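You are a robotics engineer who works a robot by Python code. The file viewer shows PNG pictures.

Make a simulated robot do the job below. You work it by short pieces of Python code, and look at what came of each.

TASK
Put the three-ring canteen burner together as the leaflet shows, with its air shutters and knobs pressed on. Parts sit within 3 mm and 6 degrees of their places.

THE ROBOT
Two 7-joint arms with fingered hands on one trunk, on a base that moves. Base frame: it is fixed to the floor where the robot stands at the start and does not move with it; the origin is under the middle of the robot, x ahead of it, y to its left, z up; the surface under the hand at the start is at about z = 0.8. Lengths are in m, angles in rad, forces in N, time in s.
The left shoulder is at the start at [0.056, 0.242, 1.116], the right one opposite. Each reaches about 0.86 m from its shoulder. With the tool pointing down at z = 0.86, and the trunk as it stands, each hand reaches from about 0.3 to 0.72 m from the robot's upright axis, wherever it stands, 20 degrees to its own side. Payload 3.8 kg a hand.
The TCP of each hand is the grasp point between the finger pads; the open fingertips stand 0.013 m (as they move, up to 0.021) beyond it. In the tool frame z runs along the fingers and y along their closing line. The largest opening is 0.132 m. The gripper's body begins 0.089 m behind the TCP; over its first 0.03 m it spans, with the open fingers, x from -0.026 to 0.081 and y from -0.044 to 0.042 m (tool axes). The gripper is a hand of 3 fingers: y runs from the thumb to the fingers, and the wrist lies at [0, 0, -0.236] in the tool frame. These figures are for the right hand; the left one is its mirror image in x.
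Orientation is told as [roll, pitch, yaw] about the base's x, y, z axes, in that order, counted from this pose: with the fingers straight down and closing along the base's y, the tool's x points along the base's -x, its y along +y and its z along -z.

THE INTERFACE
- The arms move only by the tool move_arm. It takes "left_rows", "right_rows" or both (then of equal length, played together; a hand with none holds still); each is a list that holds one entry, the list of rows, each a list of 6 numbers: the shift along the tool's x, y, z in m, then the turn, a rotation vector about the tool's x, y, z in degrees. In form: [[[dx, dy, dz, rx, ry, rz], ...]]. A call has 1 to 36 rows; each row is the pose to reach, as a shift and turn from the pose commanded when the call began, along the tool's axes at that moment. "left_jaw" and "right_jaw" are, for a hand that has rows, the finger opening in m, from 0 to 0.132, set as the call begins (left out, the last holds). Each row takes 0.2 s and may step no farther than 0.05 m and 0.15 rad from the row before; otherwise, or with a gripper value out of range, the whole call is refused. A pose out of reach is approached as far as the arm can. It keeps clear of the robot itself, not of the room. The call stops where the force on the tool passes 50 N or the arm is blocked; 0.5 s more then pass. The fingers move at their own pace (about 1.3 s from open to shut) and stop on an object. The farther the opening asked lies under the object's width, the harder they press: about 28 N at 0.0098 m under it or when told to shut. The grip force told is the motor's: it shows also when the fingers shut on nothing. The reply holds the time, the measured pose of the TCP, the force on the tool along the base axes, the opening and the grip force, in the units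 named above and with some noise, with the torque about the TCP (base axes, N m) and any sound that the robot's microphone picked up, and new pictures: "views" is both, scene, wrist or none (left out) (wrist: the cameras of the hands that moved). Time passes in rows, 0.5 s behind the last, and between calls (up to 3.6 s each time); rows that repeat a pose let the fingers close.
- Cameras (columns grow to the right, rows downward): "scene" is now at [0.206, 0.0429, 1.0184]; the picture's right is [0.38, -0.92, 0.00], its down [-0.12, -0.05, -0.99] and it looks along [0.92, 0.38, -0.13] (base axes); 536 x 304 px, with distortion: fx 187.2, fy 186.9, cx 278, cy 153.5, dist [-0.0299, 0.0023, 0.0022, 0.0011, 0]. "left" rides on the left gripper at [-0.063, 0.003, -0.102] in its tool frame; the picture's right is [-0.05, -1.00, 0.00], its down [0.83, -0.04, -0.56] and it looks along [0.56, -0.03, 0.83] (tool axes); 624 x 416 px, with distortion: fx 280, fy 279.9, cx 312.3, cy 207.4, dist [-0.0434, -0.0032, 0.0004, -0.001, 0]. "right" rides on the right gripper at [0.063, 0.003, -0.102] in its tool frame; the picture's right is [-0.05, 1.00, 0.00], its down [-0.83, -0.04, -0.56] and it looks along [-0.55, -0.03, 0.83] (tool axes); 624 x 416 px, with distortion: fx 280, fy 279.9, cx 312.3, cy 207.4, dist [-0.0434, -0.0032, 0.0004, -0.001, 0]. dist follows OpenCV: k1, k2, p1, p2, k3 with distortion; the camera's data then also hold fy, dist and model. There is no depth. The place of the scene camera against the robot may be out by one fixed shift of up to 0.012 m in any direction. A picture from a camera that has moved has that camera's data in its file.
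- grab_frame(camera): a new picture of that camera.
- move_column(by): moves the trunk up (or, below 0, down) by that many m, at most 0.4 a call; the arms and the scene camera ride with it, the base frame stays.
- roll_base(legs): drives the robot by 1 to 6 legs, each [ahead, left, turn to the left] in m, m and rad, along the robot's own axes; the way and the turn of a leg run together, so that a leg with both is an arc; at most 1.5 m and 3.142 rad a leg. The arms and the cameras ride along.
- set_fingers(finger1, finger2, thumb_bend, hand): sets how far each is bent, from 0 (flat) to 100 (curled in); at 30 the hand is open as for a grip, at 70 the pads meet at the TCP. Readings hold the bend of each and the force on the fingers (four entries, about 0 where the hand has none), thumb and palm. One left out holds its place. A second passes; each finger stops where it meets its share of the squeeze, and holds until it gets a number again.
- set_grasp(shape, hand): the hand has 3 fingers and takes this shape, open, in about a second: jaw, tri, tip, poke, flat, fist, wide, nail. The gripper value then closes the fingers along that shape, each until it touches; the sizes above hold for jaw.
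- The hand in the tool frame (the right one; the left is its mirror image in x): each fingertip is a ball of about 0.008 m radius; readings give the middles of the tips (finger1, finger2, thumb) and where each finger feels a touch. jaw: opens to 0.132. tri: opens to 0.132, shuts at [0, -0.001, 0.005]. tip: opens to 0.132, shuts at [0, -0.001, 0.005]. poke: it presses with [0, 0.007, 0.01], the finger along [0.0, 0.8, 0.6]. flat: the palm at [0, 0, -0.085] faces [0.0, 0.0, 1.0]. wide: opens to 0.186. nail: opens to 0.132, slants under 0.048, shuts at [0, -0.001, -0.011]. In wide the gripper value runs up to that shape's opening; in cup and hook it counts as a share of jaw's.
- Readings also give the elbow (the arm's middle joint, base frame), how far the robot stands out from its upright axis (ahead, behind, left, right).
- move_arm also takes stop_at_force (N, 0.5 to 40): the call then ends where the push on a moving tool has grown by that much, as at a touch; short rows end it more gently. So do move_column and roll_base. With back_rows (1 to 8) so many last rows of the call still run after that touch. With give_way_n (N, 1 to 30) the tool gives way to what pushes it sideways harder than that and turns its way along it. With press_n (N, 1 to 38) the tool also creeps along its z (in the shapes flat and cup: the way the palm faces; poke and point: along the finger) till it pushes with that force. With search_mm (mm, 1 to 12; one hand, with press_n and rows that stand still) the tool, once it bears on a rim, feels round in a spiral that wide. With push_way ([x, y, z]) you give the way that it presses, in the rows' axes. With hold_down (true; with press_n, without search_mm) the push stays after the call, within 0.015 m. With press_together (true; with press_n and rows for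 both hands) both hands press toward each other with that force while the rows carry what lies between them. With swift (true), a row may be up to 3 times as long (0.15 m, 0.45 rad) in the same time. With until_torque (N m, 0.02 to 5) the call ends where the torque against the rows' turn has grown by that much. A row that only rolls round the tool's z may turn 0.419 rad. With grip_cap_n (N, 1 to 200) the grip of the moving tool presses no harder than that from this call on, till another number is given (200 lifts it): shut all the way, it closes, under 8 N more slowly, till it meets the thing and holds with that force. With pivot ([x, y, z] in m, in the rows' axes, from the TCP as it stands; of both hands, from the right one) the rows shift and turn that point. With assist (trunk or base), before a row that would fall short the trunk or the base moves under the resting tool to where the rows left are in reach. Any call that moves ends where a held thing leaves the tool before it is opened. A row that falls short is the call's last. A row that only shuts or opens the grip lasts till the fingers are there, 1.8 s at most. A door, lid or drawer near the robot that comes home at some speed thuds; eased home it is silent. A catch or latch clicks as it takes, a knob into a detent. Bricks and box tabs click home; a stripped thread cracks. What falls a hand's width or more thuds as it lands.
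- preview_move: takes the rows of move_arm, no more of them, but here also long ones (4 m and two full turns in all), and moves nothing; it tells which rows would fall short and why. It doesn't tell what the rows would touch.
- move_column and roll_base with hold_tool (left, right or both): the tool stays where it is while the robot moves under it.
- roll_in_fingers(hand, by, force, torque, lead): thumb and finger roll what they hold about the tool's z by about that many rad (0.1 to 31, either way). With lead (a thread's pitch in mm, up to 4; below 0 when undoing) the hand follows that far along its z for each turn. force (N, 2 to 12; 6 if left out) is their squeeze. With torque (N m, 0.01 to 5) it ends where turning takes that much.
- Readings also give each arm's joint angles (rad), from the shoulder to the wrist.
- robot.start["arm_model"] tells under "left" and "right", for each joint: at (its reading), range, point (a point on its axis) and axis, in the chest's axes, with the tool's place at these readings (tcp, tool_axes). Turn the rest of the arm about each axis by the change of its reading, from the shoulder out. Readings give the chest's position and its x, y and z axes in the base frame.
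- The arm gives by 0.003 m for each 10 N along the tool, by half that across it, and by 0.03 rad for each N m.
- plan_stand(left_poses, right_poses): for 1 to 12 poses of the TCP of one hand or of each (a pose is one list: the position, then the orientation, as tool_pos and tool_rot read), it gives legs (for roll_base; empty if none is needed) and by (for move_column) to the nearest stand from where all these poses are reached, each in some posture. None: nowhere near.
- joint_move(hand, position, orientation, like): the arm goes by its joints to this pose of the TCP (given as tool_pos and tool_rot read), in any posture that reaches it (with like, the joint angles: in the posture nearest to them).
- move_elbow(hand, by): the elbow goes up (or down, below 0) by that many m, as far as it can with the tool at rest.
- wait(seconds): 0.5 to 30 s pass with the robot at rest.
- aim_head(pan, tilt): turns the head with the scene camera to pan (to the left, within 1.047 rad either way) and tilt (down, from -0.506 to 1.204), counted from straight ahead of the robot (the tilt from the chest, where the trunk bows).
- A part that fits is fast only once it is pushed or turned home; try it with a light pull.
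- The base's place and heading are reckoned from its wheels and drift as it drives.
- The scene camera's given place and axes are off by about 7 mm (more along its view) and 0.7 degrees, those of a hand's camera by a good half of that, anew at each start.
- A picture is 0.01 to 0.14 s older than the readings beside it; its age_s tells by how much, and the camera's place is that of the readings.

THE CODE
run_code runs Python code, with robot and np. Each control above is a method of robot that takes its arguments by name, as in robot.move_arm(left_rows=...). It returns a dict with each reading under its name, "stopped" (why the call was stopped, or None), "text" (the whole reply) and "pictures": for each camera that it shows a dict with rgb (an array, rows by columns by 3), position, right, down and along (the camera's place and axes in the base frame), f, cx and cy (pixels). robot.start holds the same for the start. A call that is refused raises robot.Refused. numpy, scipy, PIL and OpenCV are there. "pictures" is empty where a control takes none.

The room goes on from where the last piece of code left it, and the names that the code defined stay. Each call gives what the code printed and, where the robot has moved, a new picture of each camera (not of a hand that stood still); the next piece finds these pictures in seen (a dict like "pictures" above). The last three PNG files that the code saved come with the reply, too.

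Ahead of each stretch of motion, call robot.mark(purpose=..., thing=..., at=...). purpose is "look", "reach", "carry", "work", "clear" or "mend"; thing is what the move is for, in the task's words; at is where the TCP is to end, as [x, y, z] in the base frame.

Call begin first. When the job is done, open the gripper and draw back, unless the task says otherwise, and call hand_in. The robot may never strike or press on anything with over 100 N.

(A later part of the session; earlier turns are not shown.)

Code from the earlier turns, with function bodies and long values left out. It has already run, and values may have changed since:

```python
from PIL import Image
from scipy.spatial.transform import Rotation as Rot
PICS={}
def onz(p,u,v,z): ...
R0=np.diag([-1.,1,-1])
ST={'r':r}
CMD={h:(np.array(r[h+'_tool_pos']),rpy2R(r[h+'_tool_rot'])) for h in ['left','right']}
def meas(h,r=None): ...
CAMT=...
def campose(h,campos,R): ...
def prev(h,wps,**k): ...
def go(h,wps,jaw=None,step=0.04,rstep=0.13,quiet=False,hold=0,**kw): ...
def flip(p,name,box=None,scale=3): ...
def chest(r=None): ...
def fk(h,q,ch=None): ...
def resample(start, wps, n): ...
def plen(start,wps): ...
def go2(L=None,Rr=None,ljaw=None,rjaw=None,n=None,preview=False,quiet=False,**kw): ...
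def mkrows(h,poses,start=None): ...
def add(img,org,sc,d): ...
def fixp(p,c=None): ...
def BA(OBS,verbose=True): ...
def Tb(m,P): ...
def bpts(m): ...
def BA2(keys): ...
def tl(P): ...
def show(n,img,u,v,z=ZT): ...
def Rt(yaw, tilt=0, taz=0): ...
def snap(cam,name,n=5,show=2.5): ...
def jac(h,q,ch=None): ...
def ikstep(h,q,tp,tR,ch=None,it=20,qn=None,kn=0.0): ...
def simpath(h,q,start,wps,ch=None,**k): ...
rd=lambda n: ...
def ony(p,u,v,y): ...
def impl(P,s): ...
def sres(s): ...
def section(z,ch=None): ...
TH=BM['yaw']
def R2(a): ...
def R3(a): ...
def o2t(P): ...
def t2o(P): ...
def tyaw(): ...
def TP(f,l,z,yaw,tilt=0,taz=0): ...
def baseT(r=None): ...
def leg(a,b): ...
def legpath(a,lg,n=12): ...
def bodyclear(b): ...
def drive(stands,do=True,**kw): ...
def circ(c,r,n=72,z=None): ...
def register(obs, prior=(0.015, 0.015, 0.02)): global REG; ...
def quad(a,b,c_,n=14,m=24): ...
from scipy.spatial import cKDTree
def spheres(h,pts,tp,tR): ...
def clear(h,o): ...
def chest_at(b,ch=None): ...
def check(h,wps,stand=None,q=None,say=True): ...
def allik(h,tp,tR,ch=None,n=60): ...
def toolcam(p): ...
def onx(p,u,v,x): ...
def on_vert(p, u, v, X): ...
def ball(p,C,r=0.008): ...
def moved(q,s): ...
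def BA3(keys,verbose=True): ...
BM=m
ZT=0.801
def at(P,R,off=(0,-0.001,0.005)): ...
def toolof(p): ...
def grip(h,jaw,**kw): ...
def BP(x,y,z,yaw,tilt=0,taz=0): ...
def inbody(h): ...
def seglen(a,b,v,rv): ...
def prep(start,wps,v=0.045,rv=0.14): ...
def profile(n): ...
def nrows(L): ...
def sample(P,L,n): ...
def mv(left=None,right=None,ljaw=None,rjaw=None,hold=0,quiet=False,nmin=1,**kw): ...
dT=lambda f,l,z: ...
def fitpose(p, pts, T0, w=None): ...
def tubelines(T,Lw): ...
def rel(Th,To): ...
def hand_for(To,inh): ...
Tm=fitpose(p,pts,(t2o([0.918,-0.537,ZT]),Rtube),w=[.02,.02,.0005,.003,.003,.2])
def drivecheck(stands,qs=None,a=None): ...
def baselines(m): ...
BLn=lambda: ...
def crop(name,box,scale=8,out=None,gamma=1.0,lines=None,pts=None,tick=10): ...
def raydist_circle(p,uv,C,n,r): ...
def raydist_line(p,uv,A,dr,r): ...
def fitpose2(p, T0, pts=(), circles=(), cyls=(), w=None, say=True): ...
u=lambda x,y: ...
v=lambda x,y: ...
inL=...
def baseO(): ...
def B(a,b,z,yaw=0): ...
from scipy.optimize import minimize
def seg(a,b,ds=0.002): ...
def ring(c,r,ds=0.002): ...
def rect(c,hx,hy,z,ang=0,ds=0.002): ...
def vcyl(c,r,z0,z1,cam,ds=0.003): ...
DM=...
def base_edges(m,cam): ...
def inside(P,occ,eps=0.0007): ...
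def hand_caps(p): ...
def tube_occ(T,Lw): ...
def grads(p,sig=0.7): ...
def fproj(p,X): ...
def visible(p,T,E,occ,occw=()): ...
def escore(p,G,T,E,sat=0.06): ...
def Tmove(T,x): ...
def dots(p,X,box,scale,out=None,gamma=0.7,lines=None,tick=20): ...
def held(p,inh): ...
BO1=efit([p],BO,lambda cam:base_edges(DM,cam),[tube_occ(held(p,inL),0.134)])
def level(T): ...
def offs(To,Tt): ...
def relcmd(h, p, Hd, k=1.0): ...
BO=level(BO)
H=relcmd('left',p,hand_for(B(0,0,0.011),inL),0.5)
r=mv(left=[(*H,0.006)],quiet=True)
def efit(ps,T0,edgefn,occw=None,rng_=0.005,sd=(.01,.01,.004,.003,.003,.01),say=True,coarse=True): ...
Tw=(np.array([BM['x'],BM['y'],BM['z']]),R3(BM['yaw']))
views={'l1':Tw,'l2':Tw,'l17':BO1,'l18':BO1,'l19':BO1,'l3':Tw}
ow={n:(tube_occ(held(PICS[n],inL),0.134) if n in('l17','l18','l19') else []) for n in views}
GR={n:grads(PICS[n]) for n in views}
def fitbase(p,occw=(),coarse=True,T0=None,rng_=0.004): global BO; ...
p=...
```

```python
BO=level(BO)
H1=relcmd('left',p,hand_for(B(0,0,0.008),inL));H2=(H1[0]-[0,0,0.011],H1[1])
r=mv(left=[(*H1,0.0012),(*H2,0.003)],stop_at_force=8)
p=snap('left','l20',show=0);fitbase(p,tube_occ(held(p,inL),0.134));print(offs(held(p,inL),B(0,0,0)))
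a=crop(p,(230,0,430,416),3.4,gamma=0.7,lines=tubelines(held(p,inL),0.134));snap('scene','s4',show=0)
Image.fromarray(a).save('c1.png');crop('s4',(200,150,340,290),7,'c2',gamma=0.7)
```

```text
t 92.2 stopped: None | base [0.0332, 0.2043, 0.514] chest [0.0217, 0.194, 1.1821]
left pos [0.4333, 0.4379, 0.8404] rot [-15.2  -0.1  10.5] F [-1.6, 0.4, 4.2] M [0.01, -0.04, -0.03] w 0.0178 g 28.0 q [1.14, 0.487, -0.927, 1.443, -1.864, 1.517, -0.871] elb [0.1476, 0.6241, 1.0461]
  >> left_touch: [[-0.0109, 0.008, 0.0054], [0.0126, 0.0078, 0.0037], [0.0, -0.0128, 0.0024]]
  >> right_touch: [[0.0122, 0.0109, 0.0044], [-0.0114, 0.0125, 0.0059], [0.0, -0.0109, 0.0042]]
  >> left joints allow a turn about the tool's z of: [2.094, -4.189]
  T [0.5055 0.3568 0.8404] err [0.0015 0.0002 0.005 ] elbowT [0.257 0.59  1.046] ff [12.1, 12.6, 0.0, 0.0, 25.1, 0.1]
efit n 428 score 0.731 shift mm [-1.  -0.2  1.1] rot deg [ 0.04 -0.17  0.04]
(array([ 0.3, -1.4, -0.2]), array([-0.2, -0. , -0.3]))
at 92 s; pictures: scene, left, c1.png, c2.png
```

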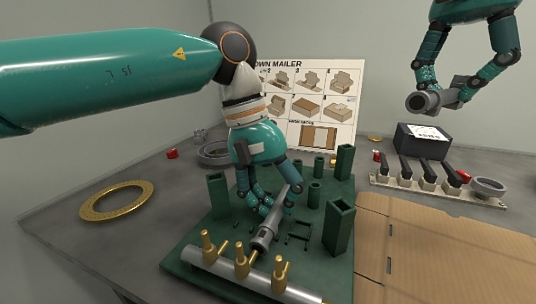

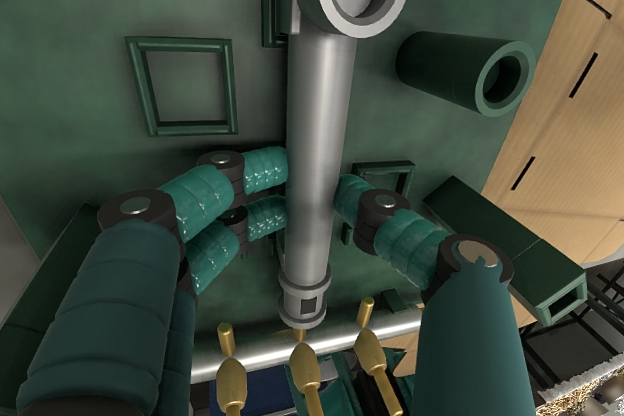

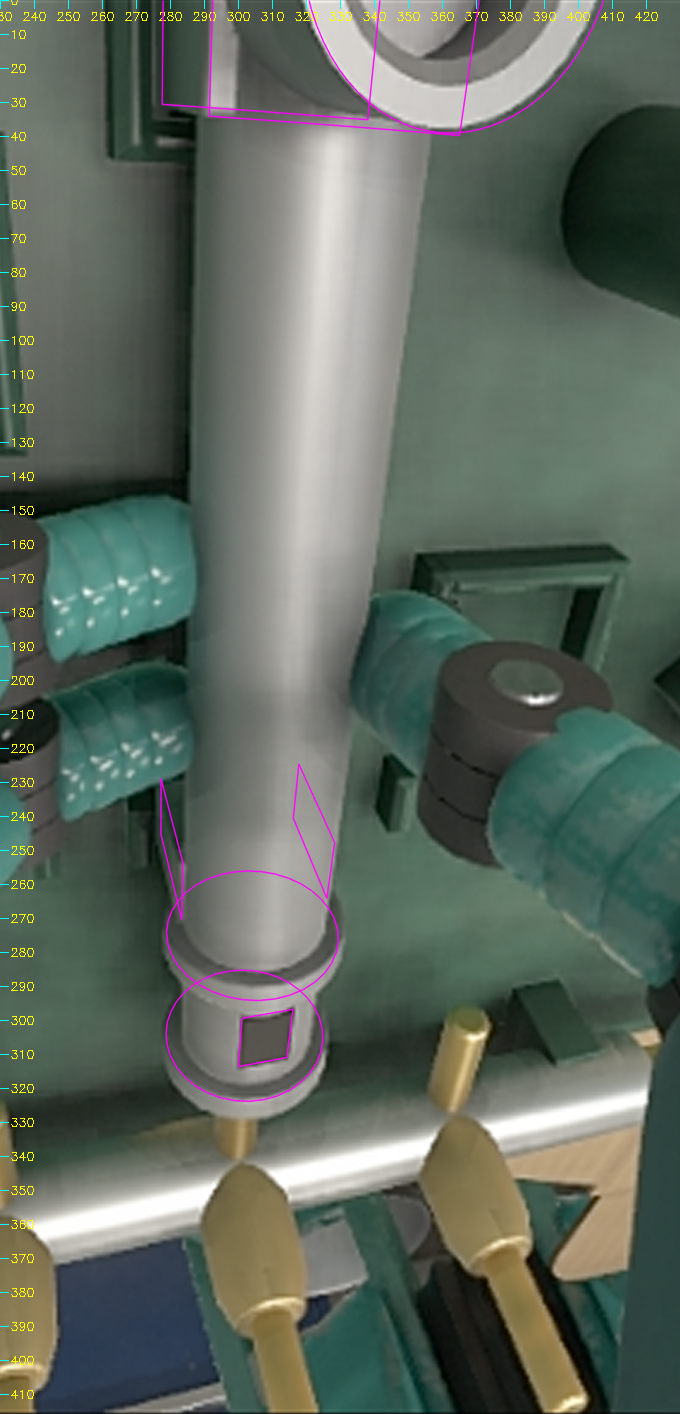

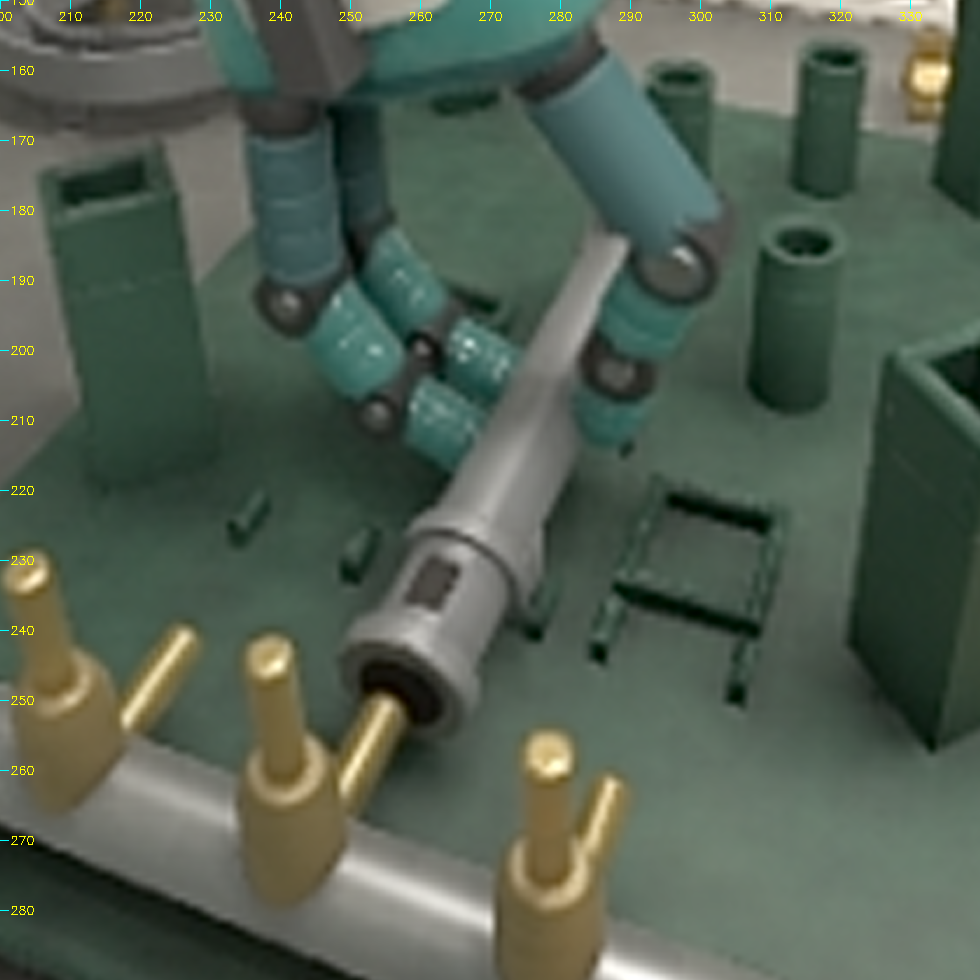

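```python
robot.mark(purpose="clear",thing="long tube",at=t2o([0.46,0.56,1.0]).tolist())
CMD_=CMD['left'];r=mv(left=[(CMD_[0]+[0,0,0.004],CMD_[1],0.002)],ljaw=0.03,hold=2,quiet=True);print(r['left_fingertips'],r['left_wrist_force'])
cur=CMD['left'];w=[(cur[0]+[0,0,0.03],cur[1],0.015),(cur[0]+[0,0,0.10],cur[1],0.04),TP(0.50,0.58,1.0,60,5,-90)]
check('left',w)
r=mv(left=w)
def xring(x,z,r,ds=0.002):
    e=ring([0,0,0],r,ds);return np.c_[np.full(len(e),x),e[:,0],e[:,1]+z,np.zeros(len(e)),e[:,3],e[:,4]]
def xcyl(z,r,x0,x1,cam):
    e=vcyl([0,z],r,x0,x1,np.array([cam[1],cam[2],cam[0]]));return e[:,[2,0,1,5,3,4]]
def tube_edges(Lw,cam):
    b=0.0118;O=np.zeros(2);E=[ring([0,0,0.048],0.011,0.001),ring([0,0,0.048],0.0078,0.001),vcyl(O,0.011,0.031,0.048,cam,0.0015)]
    e,C=rect(O,b,b,0.0255,0,0.001);e0,C0=rect(O,b,b,0,0,0.001);E+=[e,e0]+[seg(C0[i],C[i]) for i in range(4)]
    if Lw>0.06:E.append(xcyl(0.019,0.011,-Lw+0.03,-b,cam))
    c=np.array([-Lw+0.024,0]);e,C=rect(c,0.0058,b,0.0195,0,0.001);e0,C0=rect(c,0.0058,b,0,0,0.001);E+=[e,e0]+[seg(C0[i],C[i]) for i in range(4)]
    for x in (0.0165,0.0125,-0.0115,-0.0155):E.append(xring(-Lw+x,0.019,0.0138))
    E.append(rect(np.array([-Lw,0]),0.006,0.004,0.0304,0,0.001)[0])
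    occ=[('cyl',O,0.011,0,0.048),('box',O,0,b,b,0,0.0255),('box',c,0,0.0058,b,0,0.0195),('cap',np.array([0,0,0.019]),np.array([-Lw-0.004,0,0.019]),0.0104)]
    return np.vstack(E),occ
inM0=rel(toolof(PICS['r15']),Tm);p=snap('right','r19',show=0)
T=efit([p],held(p,inM0),lambda cam:tube_edges(0.1026,cam),rng_=0.002,sd=(.003,.003,.002,.03,.02,.02));inM=rel(toolof(p),T)
print(inM[0],np.degrees(Rot.from_matrix(inM[1]@R0).as_rotvec()))
dots(*efit.items[0],(240,0,380,300),4,'c1')
```

```text
[[-0.0119, 0.0234, 0.0051], [0.0121, 0.023, 0.0052], [0.001, -0.0247, 0.0043]] [-0.1, 0.1, -0.7]
left err max 0.0000/0.000 end 0.0000 q [ 1.3   0.85 -0.72  1.39 -1.74  1.87 -0.14] elbowT [0.224 0.672 1.146] {'leftwall': (0.088, 'elbow')}
t 96.3 stopped: None | base [0.0332, 0.2043, 0.514] chest [0.0221, 0.194, 1.182]
left pos [0.3907, 0.6574, 1.0018] rot [-2.7  4.2 69.8] F [0.3, 0.4, -0.1] M [-0.03, 0.02, -0.01] w 0.0317 g 0.0 q [1.354, 0.902, -0.831, 1.386, -1.656, 1.799, -0.138] elb [0.0973, 0.7042, 1.1656]
  >> right_touch: [[0.0119, 0.011, 0.0037], [-0.011, 0.0126, 0.0057], [0.0004, -0.0105, 0.0039]]
  >> left joints allow a turn about the tool's z of: [2.793, -3.142]
  T [0.5019 0.5803 1.0018] err [0.0018 0.0006 0.0018] elbowT [0.221 0.678 1.166] ff [0.0, 0.0, 0.0, 0.0, 0.0, 0.1]
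efit n 268 score 0.611 shift mm [0.1 1.2 0.1] rot deg [-0.28  0.51  0.38]
[-0.01790294  0.00344895  0.0236605 ] [-9.91122839  0.38227959 -0.33524367]
at 96 s; pictures: scene, left, c1.png
```

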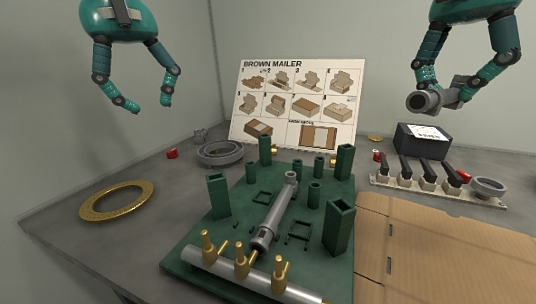

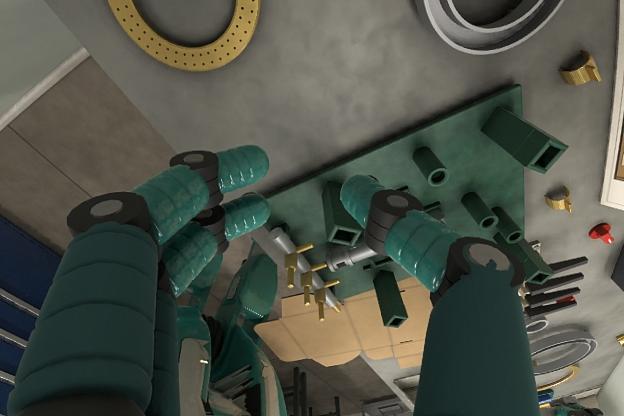

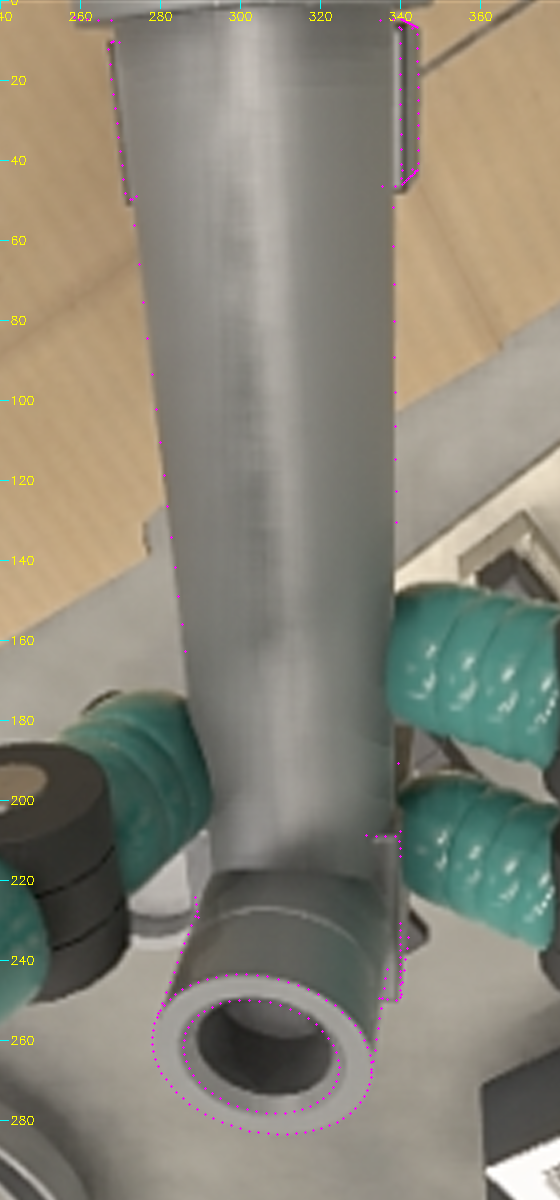

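```python
BO=level(BO);LT=B(0,0,0)
tM=lambda z:B(DM['F1a'],0.044,z)
H=hand_for(tM(0),inM)
w=[(H[0]+[0,0,0.11]+dT(0.005,-0.03,0),H[1]),(H[0]+[0,0,0.06],H[1],0.03),(H[0]+[0,0,0.03],H[1],0.012)]
check('right',w+[H])
robot.mark(purpose="carry",thing="medium tube",at=H[0].tolist())
r=mv(right=w)
p=snap('right','r20',show=0);oc=lambda p:tube_occ(held(p,inM),0.1026)+tube_occ(B(0,0,0),0.134)
fitbase(p,oc(p));print(offs(held(p,inM),tM(0)))
dots(*efit.items[0],(0,0,624,416),2.2,'c1',lines=[(l,(255,255,0)) for l in tubelines(B(0,0,0),0.134)])
```

```text
right err max 0.0000/0.000 end 0.0000 q [ 1.53  0.12 -1.31  0.85  1.37 -1.59 -0.19] elbowT [0.438 0.157 1.124] {}
t 99.1 stopped: None | base [0.0332, 0.2043, 0.514] chest [0.022, 0.194, 1.1821]
right pos [0.4466, 0.4819, 0.8738] rot [-9.9 -0.3  9.8] F [0.7, 0.3, -1.1] M [0.02, -0.04, 0.02] w 0.018 g 28.2 q [1.592, 0.159, -1.323, 0.902, 1.435, -1.618, -0.169] elb [0.4088, 0.2269, 1.1435]
  >> right_touch: [[0.0121, 0.0113, 0.0047], [-0.0126, 0.0116, 0.0061], [-0.0003, -0.0115, 0.0039]]
  >> right joints allow a turn about the tool's z of: [3.142, -2.793]
  T [0.5263 0.3978 0.8738] err [ 0.0001 -0.0007  0.0015] elbowT [0.445 0.153 1.144] ff [14.3, 12.6, 0.0, 0.0, 26.8, 0.1]
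efit n 618 score 0.679 shift mm [ 0.1  1.  -2.3] rot deg [ 0.02 -0.05  0.2 ]
(array([ 0.7, -0.8, 33. ]), array([0.2, 0.1, 0. ]))
at 99 s; pictures: scene, right, c1.png
```

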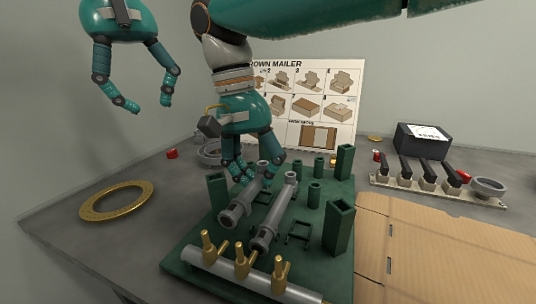

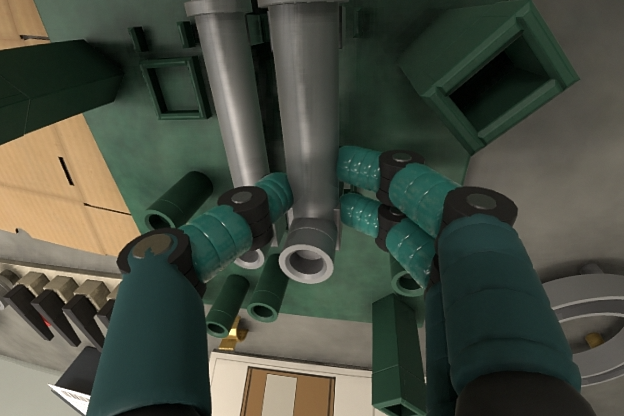

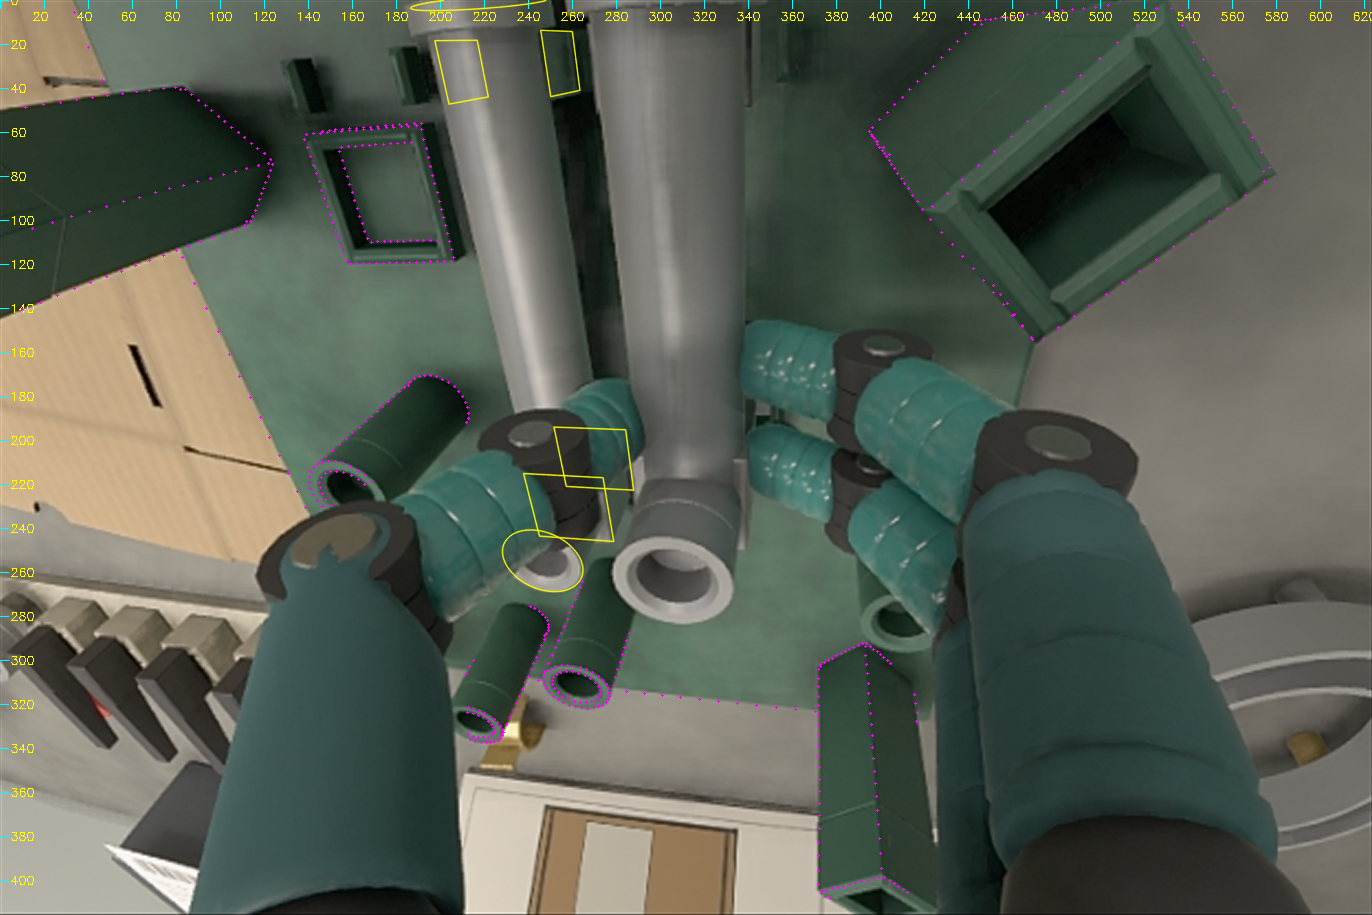

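```python
def seat(h,p,inh,tgt,f=8,over=0.003,fast=0.010):
    H1=relcmd(h,p,hand_for(tgt(fast),inh));H2=(H1[0]-[0,0,fast+over],H1[1])
    return mv(**{h:[(*H1,0.006),(*H2,0.003)]},stop_at_force=f)
BO=level(BO)
r=seat('right',p,inM,tM)
p=snap('right','r21',show=0);fitbase(p,oc(p))
T=efit([p],held(p,inM),lambda cam:tube_edges(0.1026,cam),coarse=False,sd=(.003,.003,.002,.03,.02,.02));print(offs(T,tM(0)),offs(held(p,inM),tM(0)))
snap('scene','s5',show=0);crop('s5',(190,140,340,290),6,'c1',gamma=0.7)
```

```text
!! resync right short of the last row by [-0.0009  0.      0.0049]
t 102.0 stopped: stopped in row 10 (right hand): the force on the tool changed by as much as was asked; the commanded pose now lies on the row's line, as far along as the tool got | base [0.0332, 0.2043, 0.514] chest [0.0219, 0.194, 1.182]
right pos [0.4448, 0.4834, 0.8412] rot [-9.9 -0.3  9.8] F [0.8, -0.7, 1.1] M [0.0, -0.09, 0.01] w 0.0182 g 27.9 q [1.548, 0.117, -1.34, 0.843, 1.398, -1.573, -0.194] elb [0.3995, 0.2324, 1.128]
  >> right_touch: [[0.0123, 0.01, 0.0038], [-0.013, 0.0121, 0.0049], [-0.0001, -0.0119, 0.0045]]
  >> right joints allow a turn about the tool's z of: [3.142, -2.793]
  >> stopped in row 10 (right hand): the force on the tool changed by as much as was asked; the commanded pose now lies on the row's line, as far along as the tool got
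  T [0.5248 0.3996 0.8412] err [0. 0. 0.] elbowT [0.436 0.16  1.128] ff [14.8, 13.6, 0.1, 0.1, 28.5, 0.0]
efit n 472 score 0.671 shift mm [0.5 1.2 0.3] rot deg [-0.12 -0.05 -0.09]
efit n 268 score 0.692 shift mm [ 0.1 -0.6 -0.1] rot deg [ 0.33  0.08 -0.3 ]
(array([-0.4,  0.4,  0.2]), array([ 0.5,  0.2, -0.2])) (array([-0.6,  1. ,  0.3]), array([0.2, 0.1, 0.1]))
at 102 s; pictures: scene, right, c1.png
```

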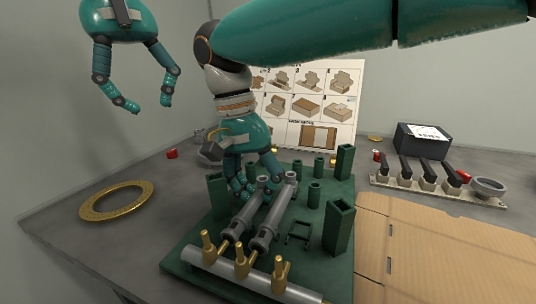

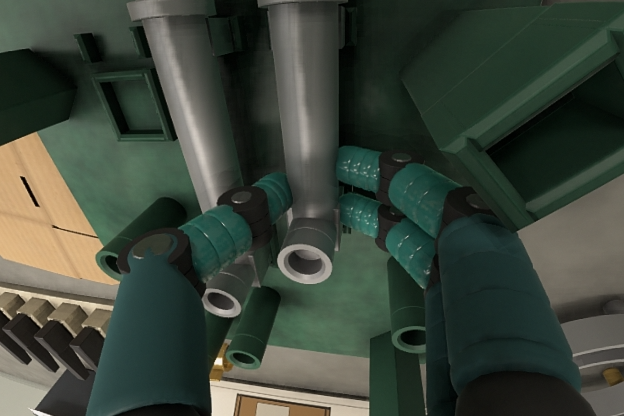

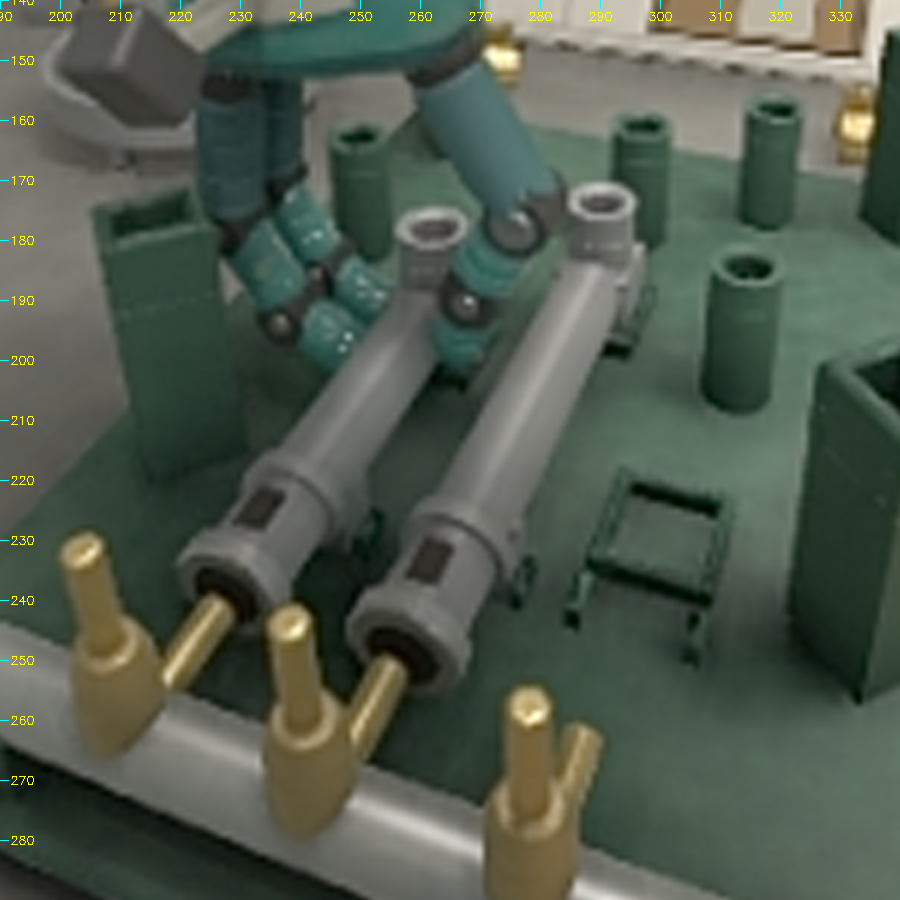

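```python
rest=BP(0.40,-0.22,1.02,-45)
robot.mark(purpose="clear",thing="medium tube",at=rest[0].tolist())
cur=CMD['right'];r=mv(right=[(cur[0]+[0,0,0.001],cur[1],0.002)],rjaw=0.028,hold=2,quiet=True);print(r['right_fingertips'],r['right_wrist_force'])
cur=CMD['right'];w=[(cur[0]+[0,0,0.035],cur[1],0.015),(cur[0]+[0,0,0.11],cur[1],0.04),rest]
check('right',w);r=mv(right=w)
robot.mark(purpose="reach",thing="short tube",at=t2o([0.75,0.74,0.85]).tolist())
r=robot.set_grasp(shape='tip',hand='left');ST['r']=r;print(r['left_fingertips'],r['left_width'],r['left_bend'],r['left_shape'])
snap('left','l21',show=2);snap('scene','s6',show=0);crop('s6',(40,0,340,300),4,'c1',gamma=0.8)
```

```text
[[0.0118, 0.0207, 0.0043], [-0.0119, 0.0207, 0.0049], [0.0004, -0.0219, 0.0027]] [0.2, -0.2, 0.6]
right err max 0.0000/0.000 end 0.0000 q [ 1.4   1.21 -0.98  2.03  1.69 -1.7   0.35] elbowT [ 0.465 -0.169  1.214] {'leaflet': (0.097, 'elbow')}
t 106.3 stopped: None | base [0.0332, 0.2043, 0.514] chest [0.0219, 0.1941, 1.1822]
right pos [0.4888, 0.2083, 1.0202] rot [ -0.1   0.  -15.7] F [0.0, 0.4, 0.6] M [-0.02, 0.02, 0.02] w 0.027 g 0.2 q [1.389, 1.201, -0.962, 2.028, 1.689, -1.712, 0.36] elb [0.4846, -0.0851, 1.2125]
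  >> right joints allow a turn about the tool's z of: [2.618, -3.316]
  T [0.5202 0.121  1.0202] err [-0.0009 -0.0011  0.0002] elbowT [ 0.465 -0.167  1.212] ff [0.1, 0.0, 0.0, 0.0, 0.0, 0.1]
[[-0.0121, 0.0728, 0.0055], [0.0122, 0.072, 0.0059], [0.0001, -0.0725, 0.0057]] 0.1321 [31.0, 31.0, 32.0] tip
at 107 s; pictures: scene, right, left, l21.png, c1.png
```

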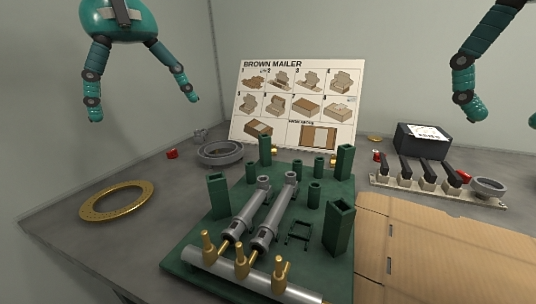

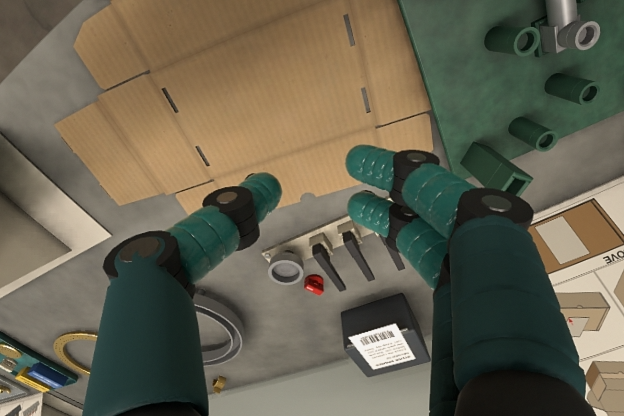

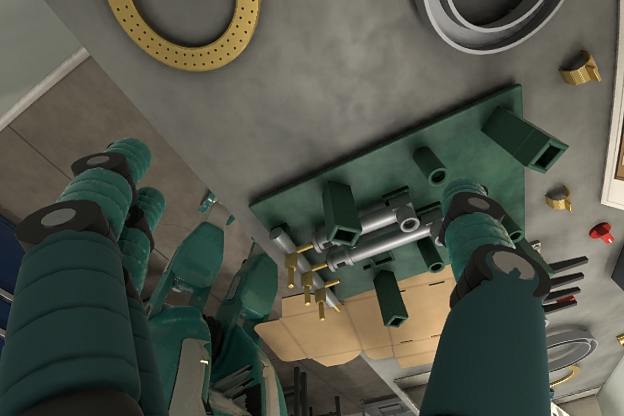

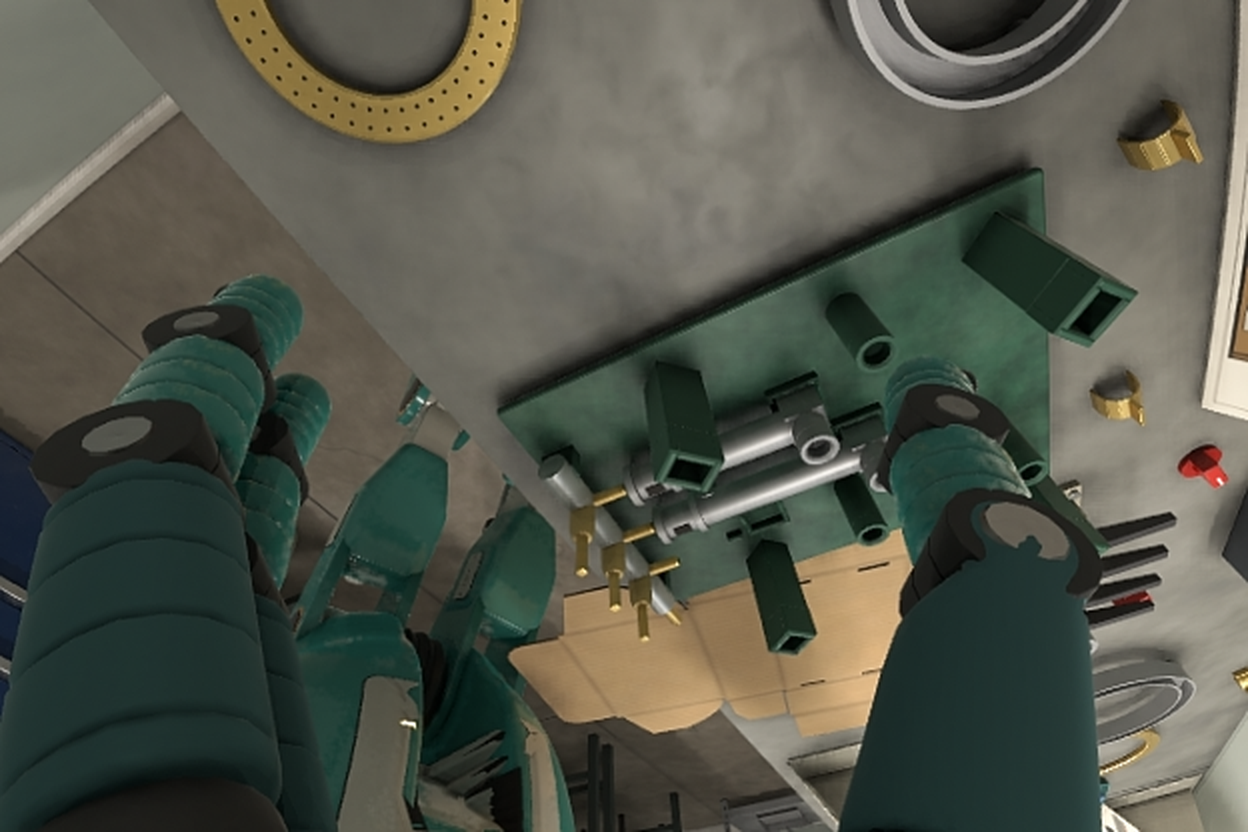

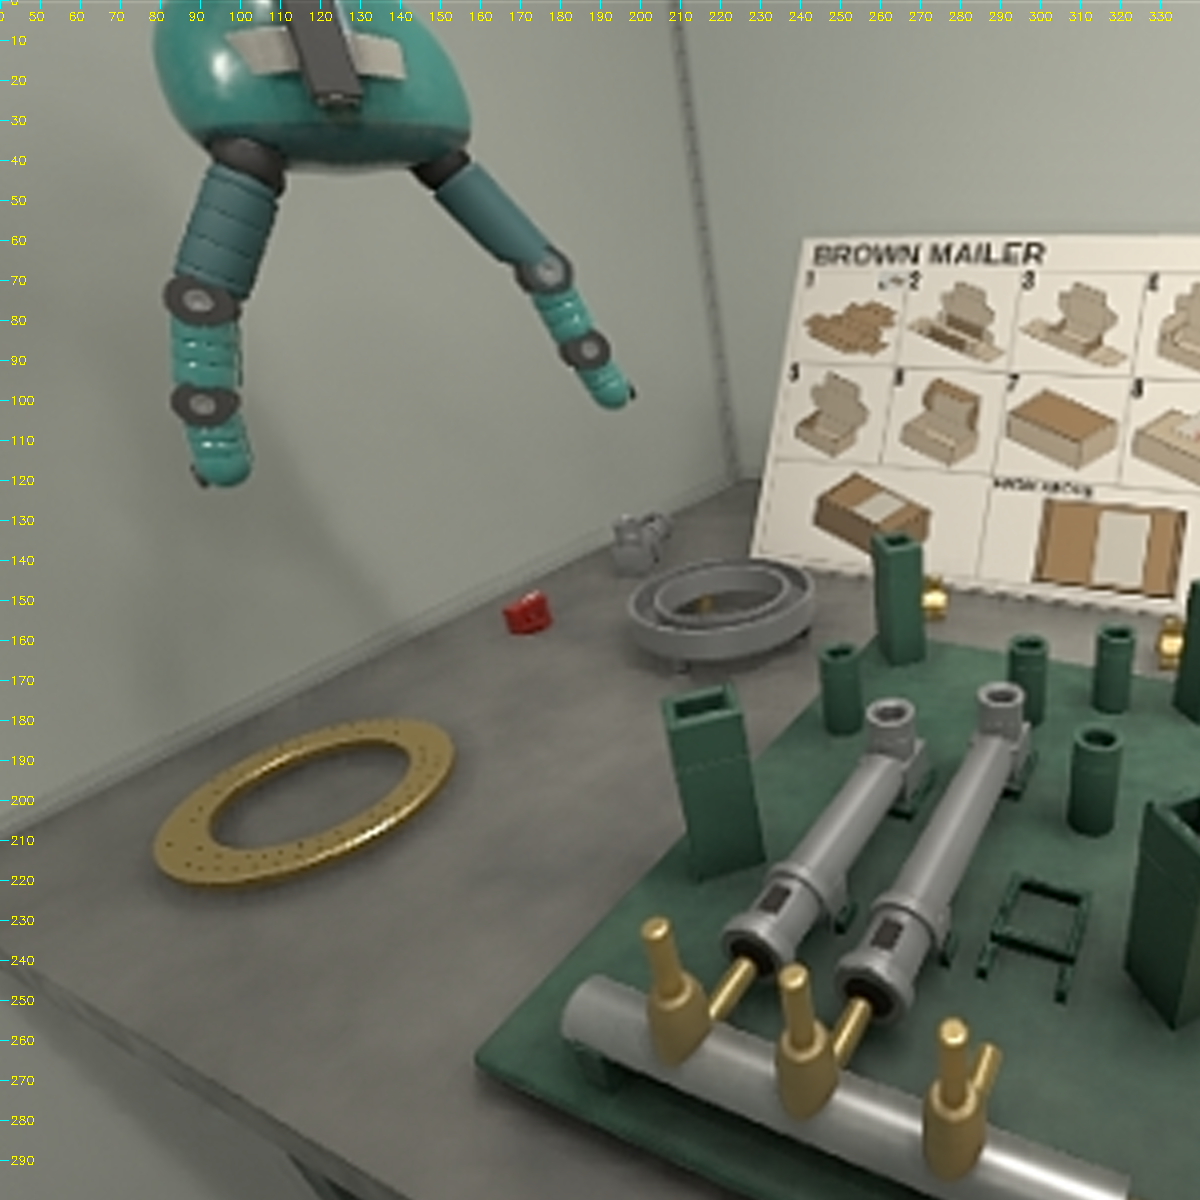

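```python
for n,sc,pts in [('l13',2,[(440,317),(269,411),(768,402),(955,507)]),('l11',2,[(359,318),(186,422),(818,404),(998,522)]),('l8',2.5,[(388,400),(175,538),(1077,510),(1297,672)]),('l2',2.5,[(228,405),(128,550),(1248,520),(1292,668)])]:
    t=toolcam(PICS[n]);print(n,rd(n)['left_width'],[onx(t,(u+.5)/sc-.5,(v+.5)/sc-.5,x)[1:].round(4).tolist() for (u,v),x in zip(pts,(-0.0205,-0.0215,-0.0085,-0.0095))],np.array(rd(n)['left_fingertips'])[:,1:].tolist())
t=toolcam(PICS['l13'])
print('hub widths',[np.round(onx(t,a/2,v/2,x)[1]-onx(t,b/2,v/2,x)[1],4) for a,b,v,x in [(392,487,322,-0.0205),(194,352,425,-0.0215),(717,820,407,-0.0085),(884,1028,520,-0.0095)]])
p=PICS['l2'];T0=(onz(p,1099/2.5,575/2.5,0.849)*[1,1,0]+[0,0,ZT],R3(TH+np.radians(199)))
Ts=efit([p],T0,lambda cam:tube_edges(0.0506,cam),rng_=0.003,sd=(.005,.005,.0005,.001,.001,.1))
print(Ts[0]@R3(TH),np.degrees(np.arctan2(Ts[1][1,0],Ts[1][0,0])-TH))
dots(*efit.items[0],(400,190,470,270),10,'c1')
```

```text
l13 0.0182 [[0.0284, -0.013], [0.0407, -0.0442], [-0.0293, -0.0159], [-0.0503, -0.0431]] [[0.0126, 0.0054], [0.0141, 0.0049], [-0.0192, 0.0025]]
l11 0.0414 [[0.0414, -0.0148], [0.0492, -0.0473], [-0.0386, -0.0157], [-0.0552, -0.0459]] [[0.028, 0.0048], [0.0281, 0.005], [-0.03, 0.0028]]
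l8 0.0604 [[0.0488, -0.0163], [0.0534, -0.0493], [-0.0465, -0.0163], [-0.0594, -0.0487]] [[0.0379, 0.0053], [0.0381, 0.0049], [-0.0406, 0.0036]]
l2 0.132 [[0.0682, -0.0197], [0.0564, -0.0514], [-0.0726, -0.0167], [-0.0592, -0.0481]] [[0.0742, 0.0051], [0.0746, 0.0049], [-0.075, 0.0047]]
hub widths [np.float64(0.0153), np.float64(0.0182), np.float64(0.0189), np.float64(0.0215)]
efit n 493 score 0.544 shift mm [-0.3  1.5  0.2] rot deg [0.   0.01 2.62]
[0.75342916 0.73665264 0.80116464] -158.3837480519223
at 107 s; pictures: c1.png
```

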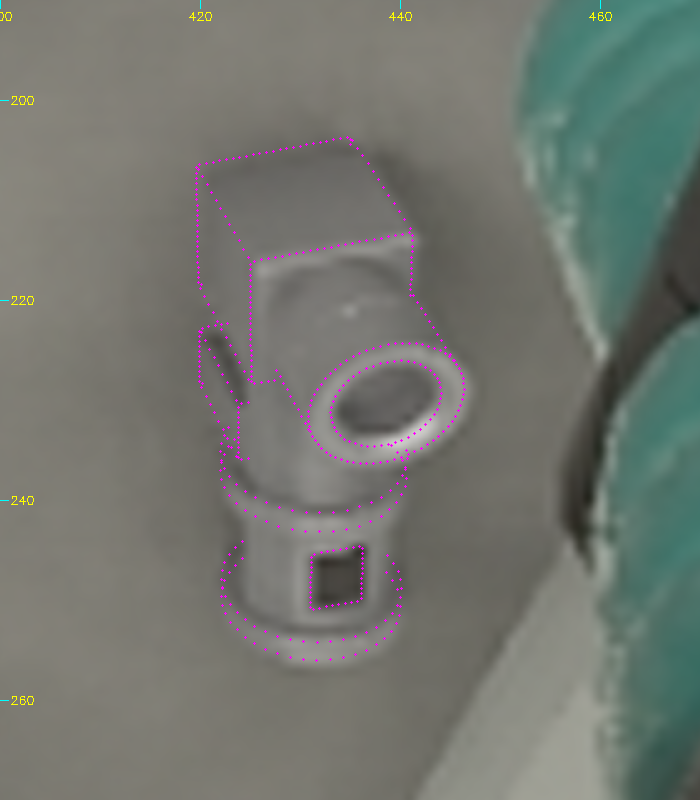

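```python
for n,sc,uvs in [('l21',2,[(178,113),(100,182),(22,252)]),('l17',2.5,[(335,290),(335,470)])]:
    for uv in uvs: print(n,'floor joint',o2t(onz(PICS[n],uv[0]/sc,uv[1]/sc,0)).round(3))
for uv in [(165,93),(0,237)]: print('skirting top if 0.08/0.1 high',o2t(onz(PICS['l21'],uv[0]/2,uv[1]/2,0.08)).round(3),o2t(onz(PICS['l21'],uv[0]/2,uv[1]/2,0.1)).round(3))
W2=[0.075,0.255,-38]
drive([W2],do=False);drivecheck([W2])
for ps,pp in [(130,-72),(-50,108)]:
    mid=(ps+pp)/2
    q=check('left',[TP(0.66,0.45,1.0,(2+ps)/2),TP(0.73,0.70,0.93,ps),TP(0.7534,0.7367,0.846,ps)],W2)
    q=check('left',[TP(0.73,0.70,0.95,ps),TP(0.6,0.5,0.97,mid),TP(0.4926,0.307,0.95,pp),TP(0.4926,0.307,0.862,pp)],W2,q)
```

```text
l21 floor joint [-0.199  0.829  0.   ]
l21 floor joint [-0.43   0.824  0.   ]
l21 floor joint [-0.703  0.821  0.   ]
l17 floor joint [0.065 0.829 0.   ]
l17 floor joint [-0.226  0.827  0.   ]
skirting top if 0.08/0.1 high [-0.139  0.847  0.08 ] [-0.126  0.843  0.1  ]
skirting top if 0.08/0.1 high [-0.622  0.848  0.08 ] [-0.6    0.844  0.1  ]
leg [-0.006  0.061 -1.002] min clearance table, mailer [0.154 0.026]
arms on the drive: {('left', 'leftwall'): (0.082, 'elbow'), ('right', 'leaflet'): (0.095, 'elbow')}
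left err max 0.0000/0.000 end 0.0000 q [ 0.51  1.57 -1.    0.61 -1.01  1.23  0.44] elbowT [0.484 0.639 1.167] {'leftwall': (0.02, 'cam'), 'mleaf': (0.078, 'hand')}
left err max 0.0000/0.000 end 0.0000 q [ 0.68  1.43 -0.79  2.34 -1.83  1.44 -1.1 ] elbowT [0.509 0.602 1.146] {'mleaf': (0.082, 'hand'), 'leftwall': (0.025, 'cam')}
left err max 0.0000/0.000 end 0.0000 q [ 0.53  1.57 -1.05  0.61 -0.98  1.22 -2.71] elbowT [0.484 0.638 1.168] {'leftwall': (0.041, 'wrist'), 'mleaf': (0.06, 'cam')}
left err max 0.0000/0.000 end 0.0000 q [-0.87  2.57  0.47  2.23 -1.5   0.58  2.08] elbowT [0.495 0.474 1.346] {'mleaf': (0.067, 'cam'), 'leftwall': (0.046, 'wrist')}
at 107 s; pictures: none, as the robot has not moved
```

```python
WALL_L=0.84
robot.mark(purpose="reach",thing="short tube",at=t2o([0.73,0.70,0.93]).tolist())
r=drive([W2])
w=[TP(0.67,0.40,0.97,50),TP(0.70,0.60,0.95,100),TP(0.735,0.705,0.93,122)]
check('left',w+[TP(0.7534,0.7367,0.846,130)]);x=go2(w,preview=True)
```

```text
leg [-0.006  0.061 -1.002] min clearance table, mailer [0.154 0.026]
t 110.2 stopped: None | base [0.0278, 0.2609, -0.493] chest [0.0169, 0.2687, 1.1815]
left pos [0.6041, 0.2017, 1.0011] rot [-2.6  4.2 11.7] F [-1.2, 0.2, -0.7] M [0.04, 0.0, 0.0] w 0.132 g 0.0 q [1.354, 0.901, -0.831, 1.384, -1.658, 1.799, -0.14] elb [0.4889, 0.4743, 1.1652]
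right pos [0.2746, -0.1196, 1.0192] rot [ -0.1   0.1 -73.6] F [-0.2, 0.2, -0.7] M [0.0, -0.02, 0.02] w 0.027 g 0.0 q [1.389, 1.201, -0.962, 2.028, 1.688, -1.712, 0.36] elb [0.0217, -0.2752, 1.2103]
stand (table coords) [  0.075   0.253 -38.287]
left err max 0.0000/0.000 end 0.0000 q [ 0.45  1.62 -1.01  0.68 -0.95  1.19  0.46] elbowT [0.485 0.645 1.177] {'leftwall': (0.03, 'cam'), 'mleaf': (0.078, 'hand')}
16 rows: every row is in reach
left fingertips at the last pose, as now bent (base frame): [[0.536, 0.781, 0.924], [0.551, 0.762, 0.924], [0.654, 0.871, 0.926]]
at 110 s; pictures: scene, right, left
```

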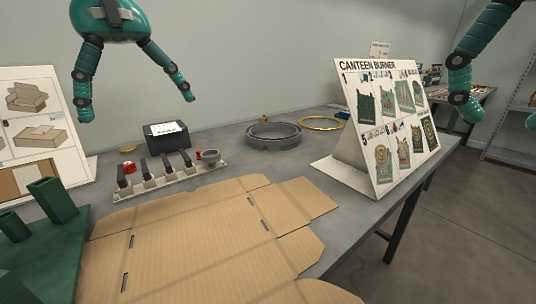

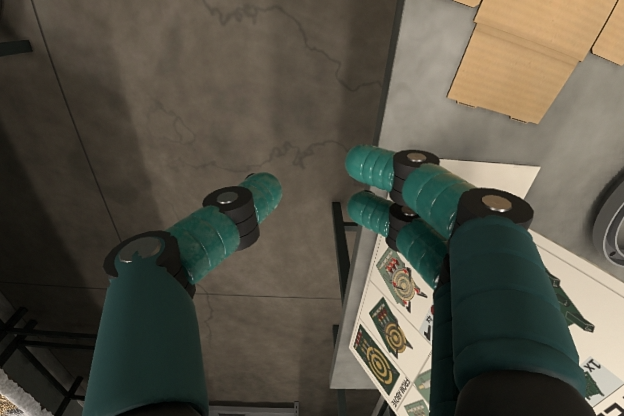

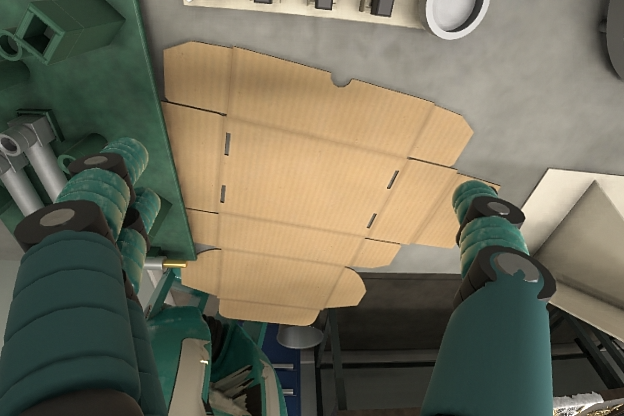

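```python
r=mv(left=w,ljaw=0.042);print(r['left_fingertips'],r['left_bend'])
r=robot.aim_head(pan=0.8,tilt=0.45);ST['r']=r
p=snap('left','l22',show=2.2);snap('scene','s7',show=0)
```

```text
t 114.2 stopped: None | base [0.0279, 0.2609, -0.493] chest [0.0172, 0.2685, 1.1813]
left pos [0.5983, 0.8194, 0.9281] rot [  0.2   0.2 131.9] F [-0.9, -0.2, 0.6] M [-0.03, -0.01, 0.0] w 0.0422 g 0.2 q [0.459, 1.906, -1.063, 1.059, -0.859, 1.162, 0.461] elb [0.3329, 0.7228, 1.2683]
  >> left joints allow a turn about the tool's z of: [3.491, -2.443]
  T [0.7345 0.7037 0.9281] err [-0.0002 -0.0014 -0.0019] elbowT [0.456 0.655 1.268] ff [0.1, 0.0, 0.0, 0.0, 0.0, 0.1]
[[-0.0123, 0.0297, 0.0047], [0.012, 0.0293, 0.0052], [-0.0006, -0.0299, 0.0039]] [57.0, 57.0, 57.0]
at 116 s; pictures: scene, left, l22.png
```

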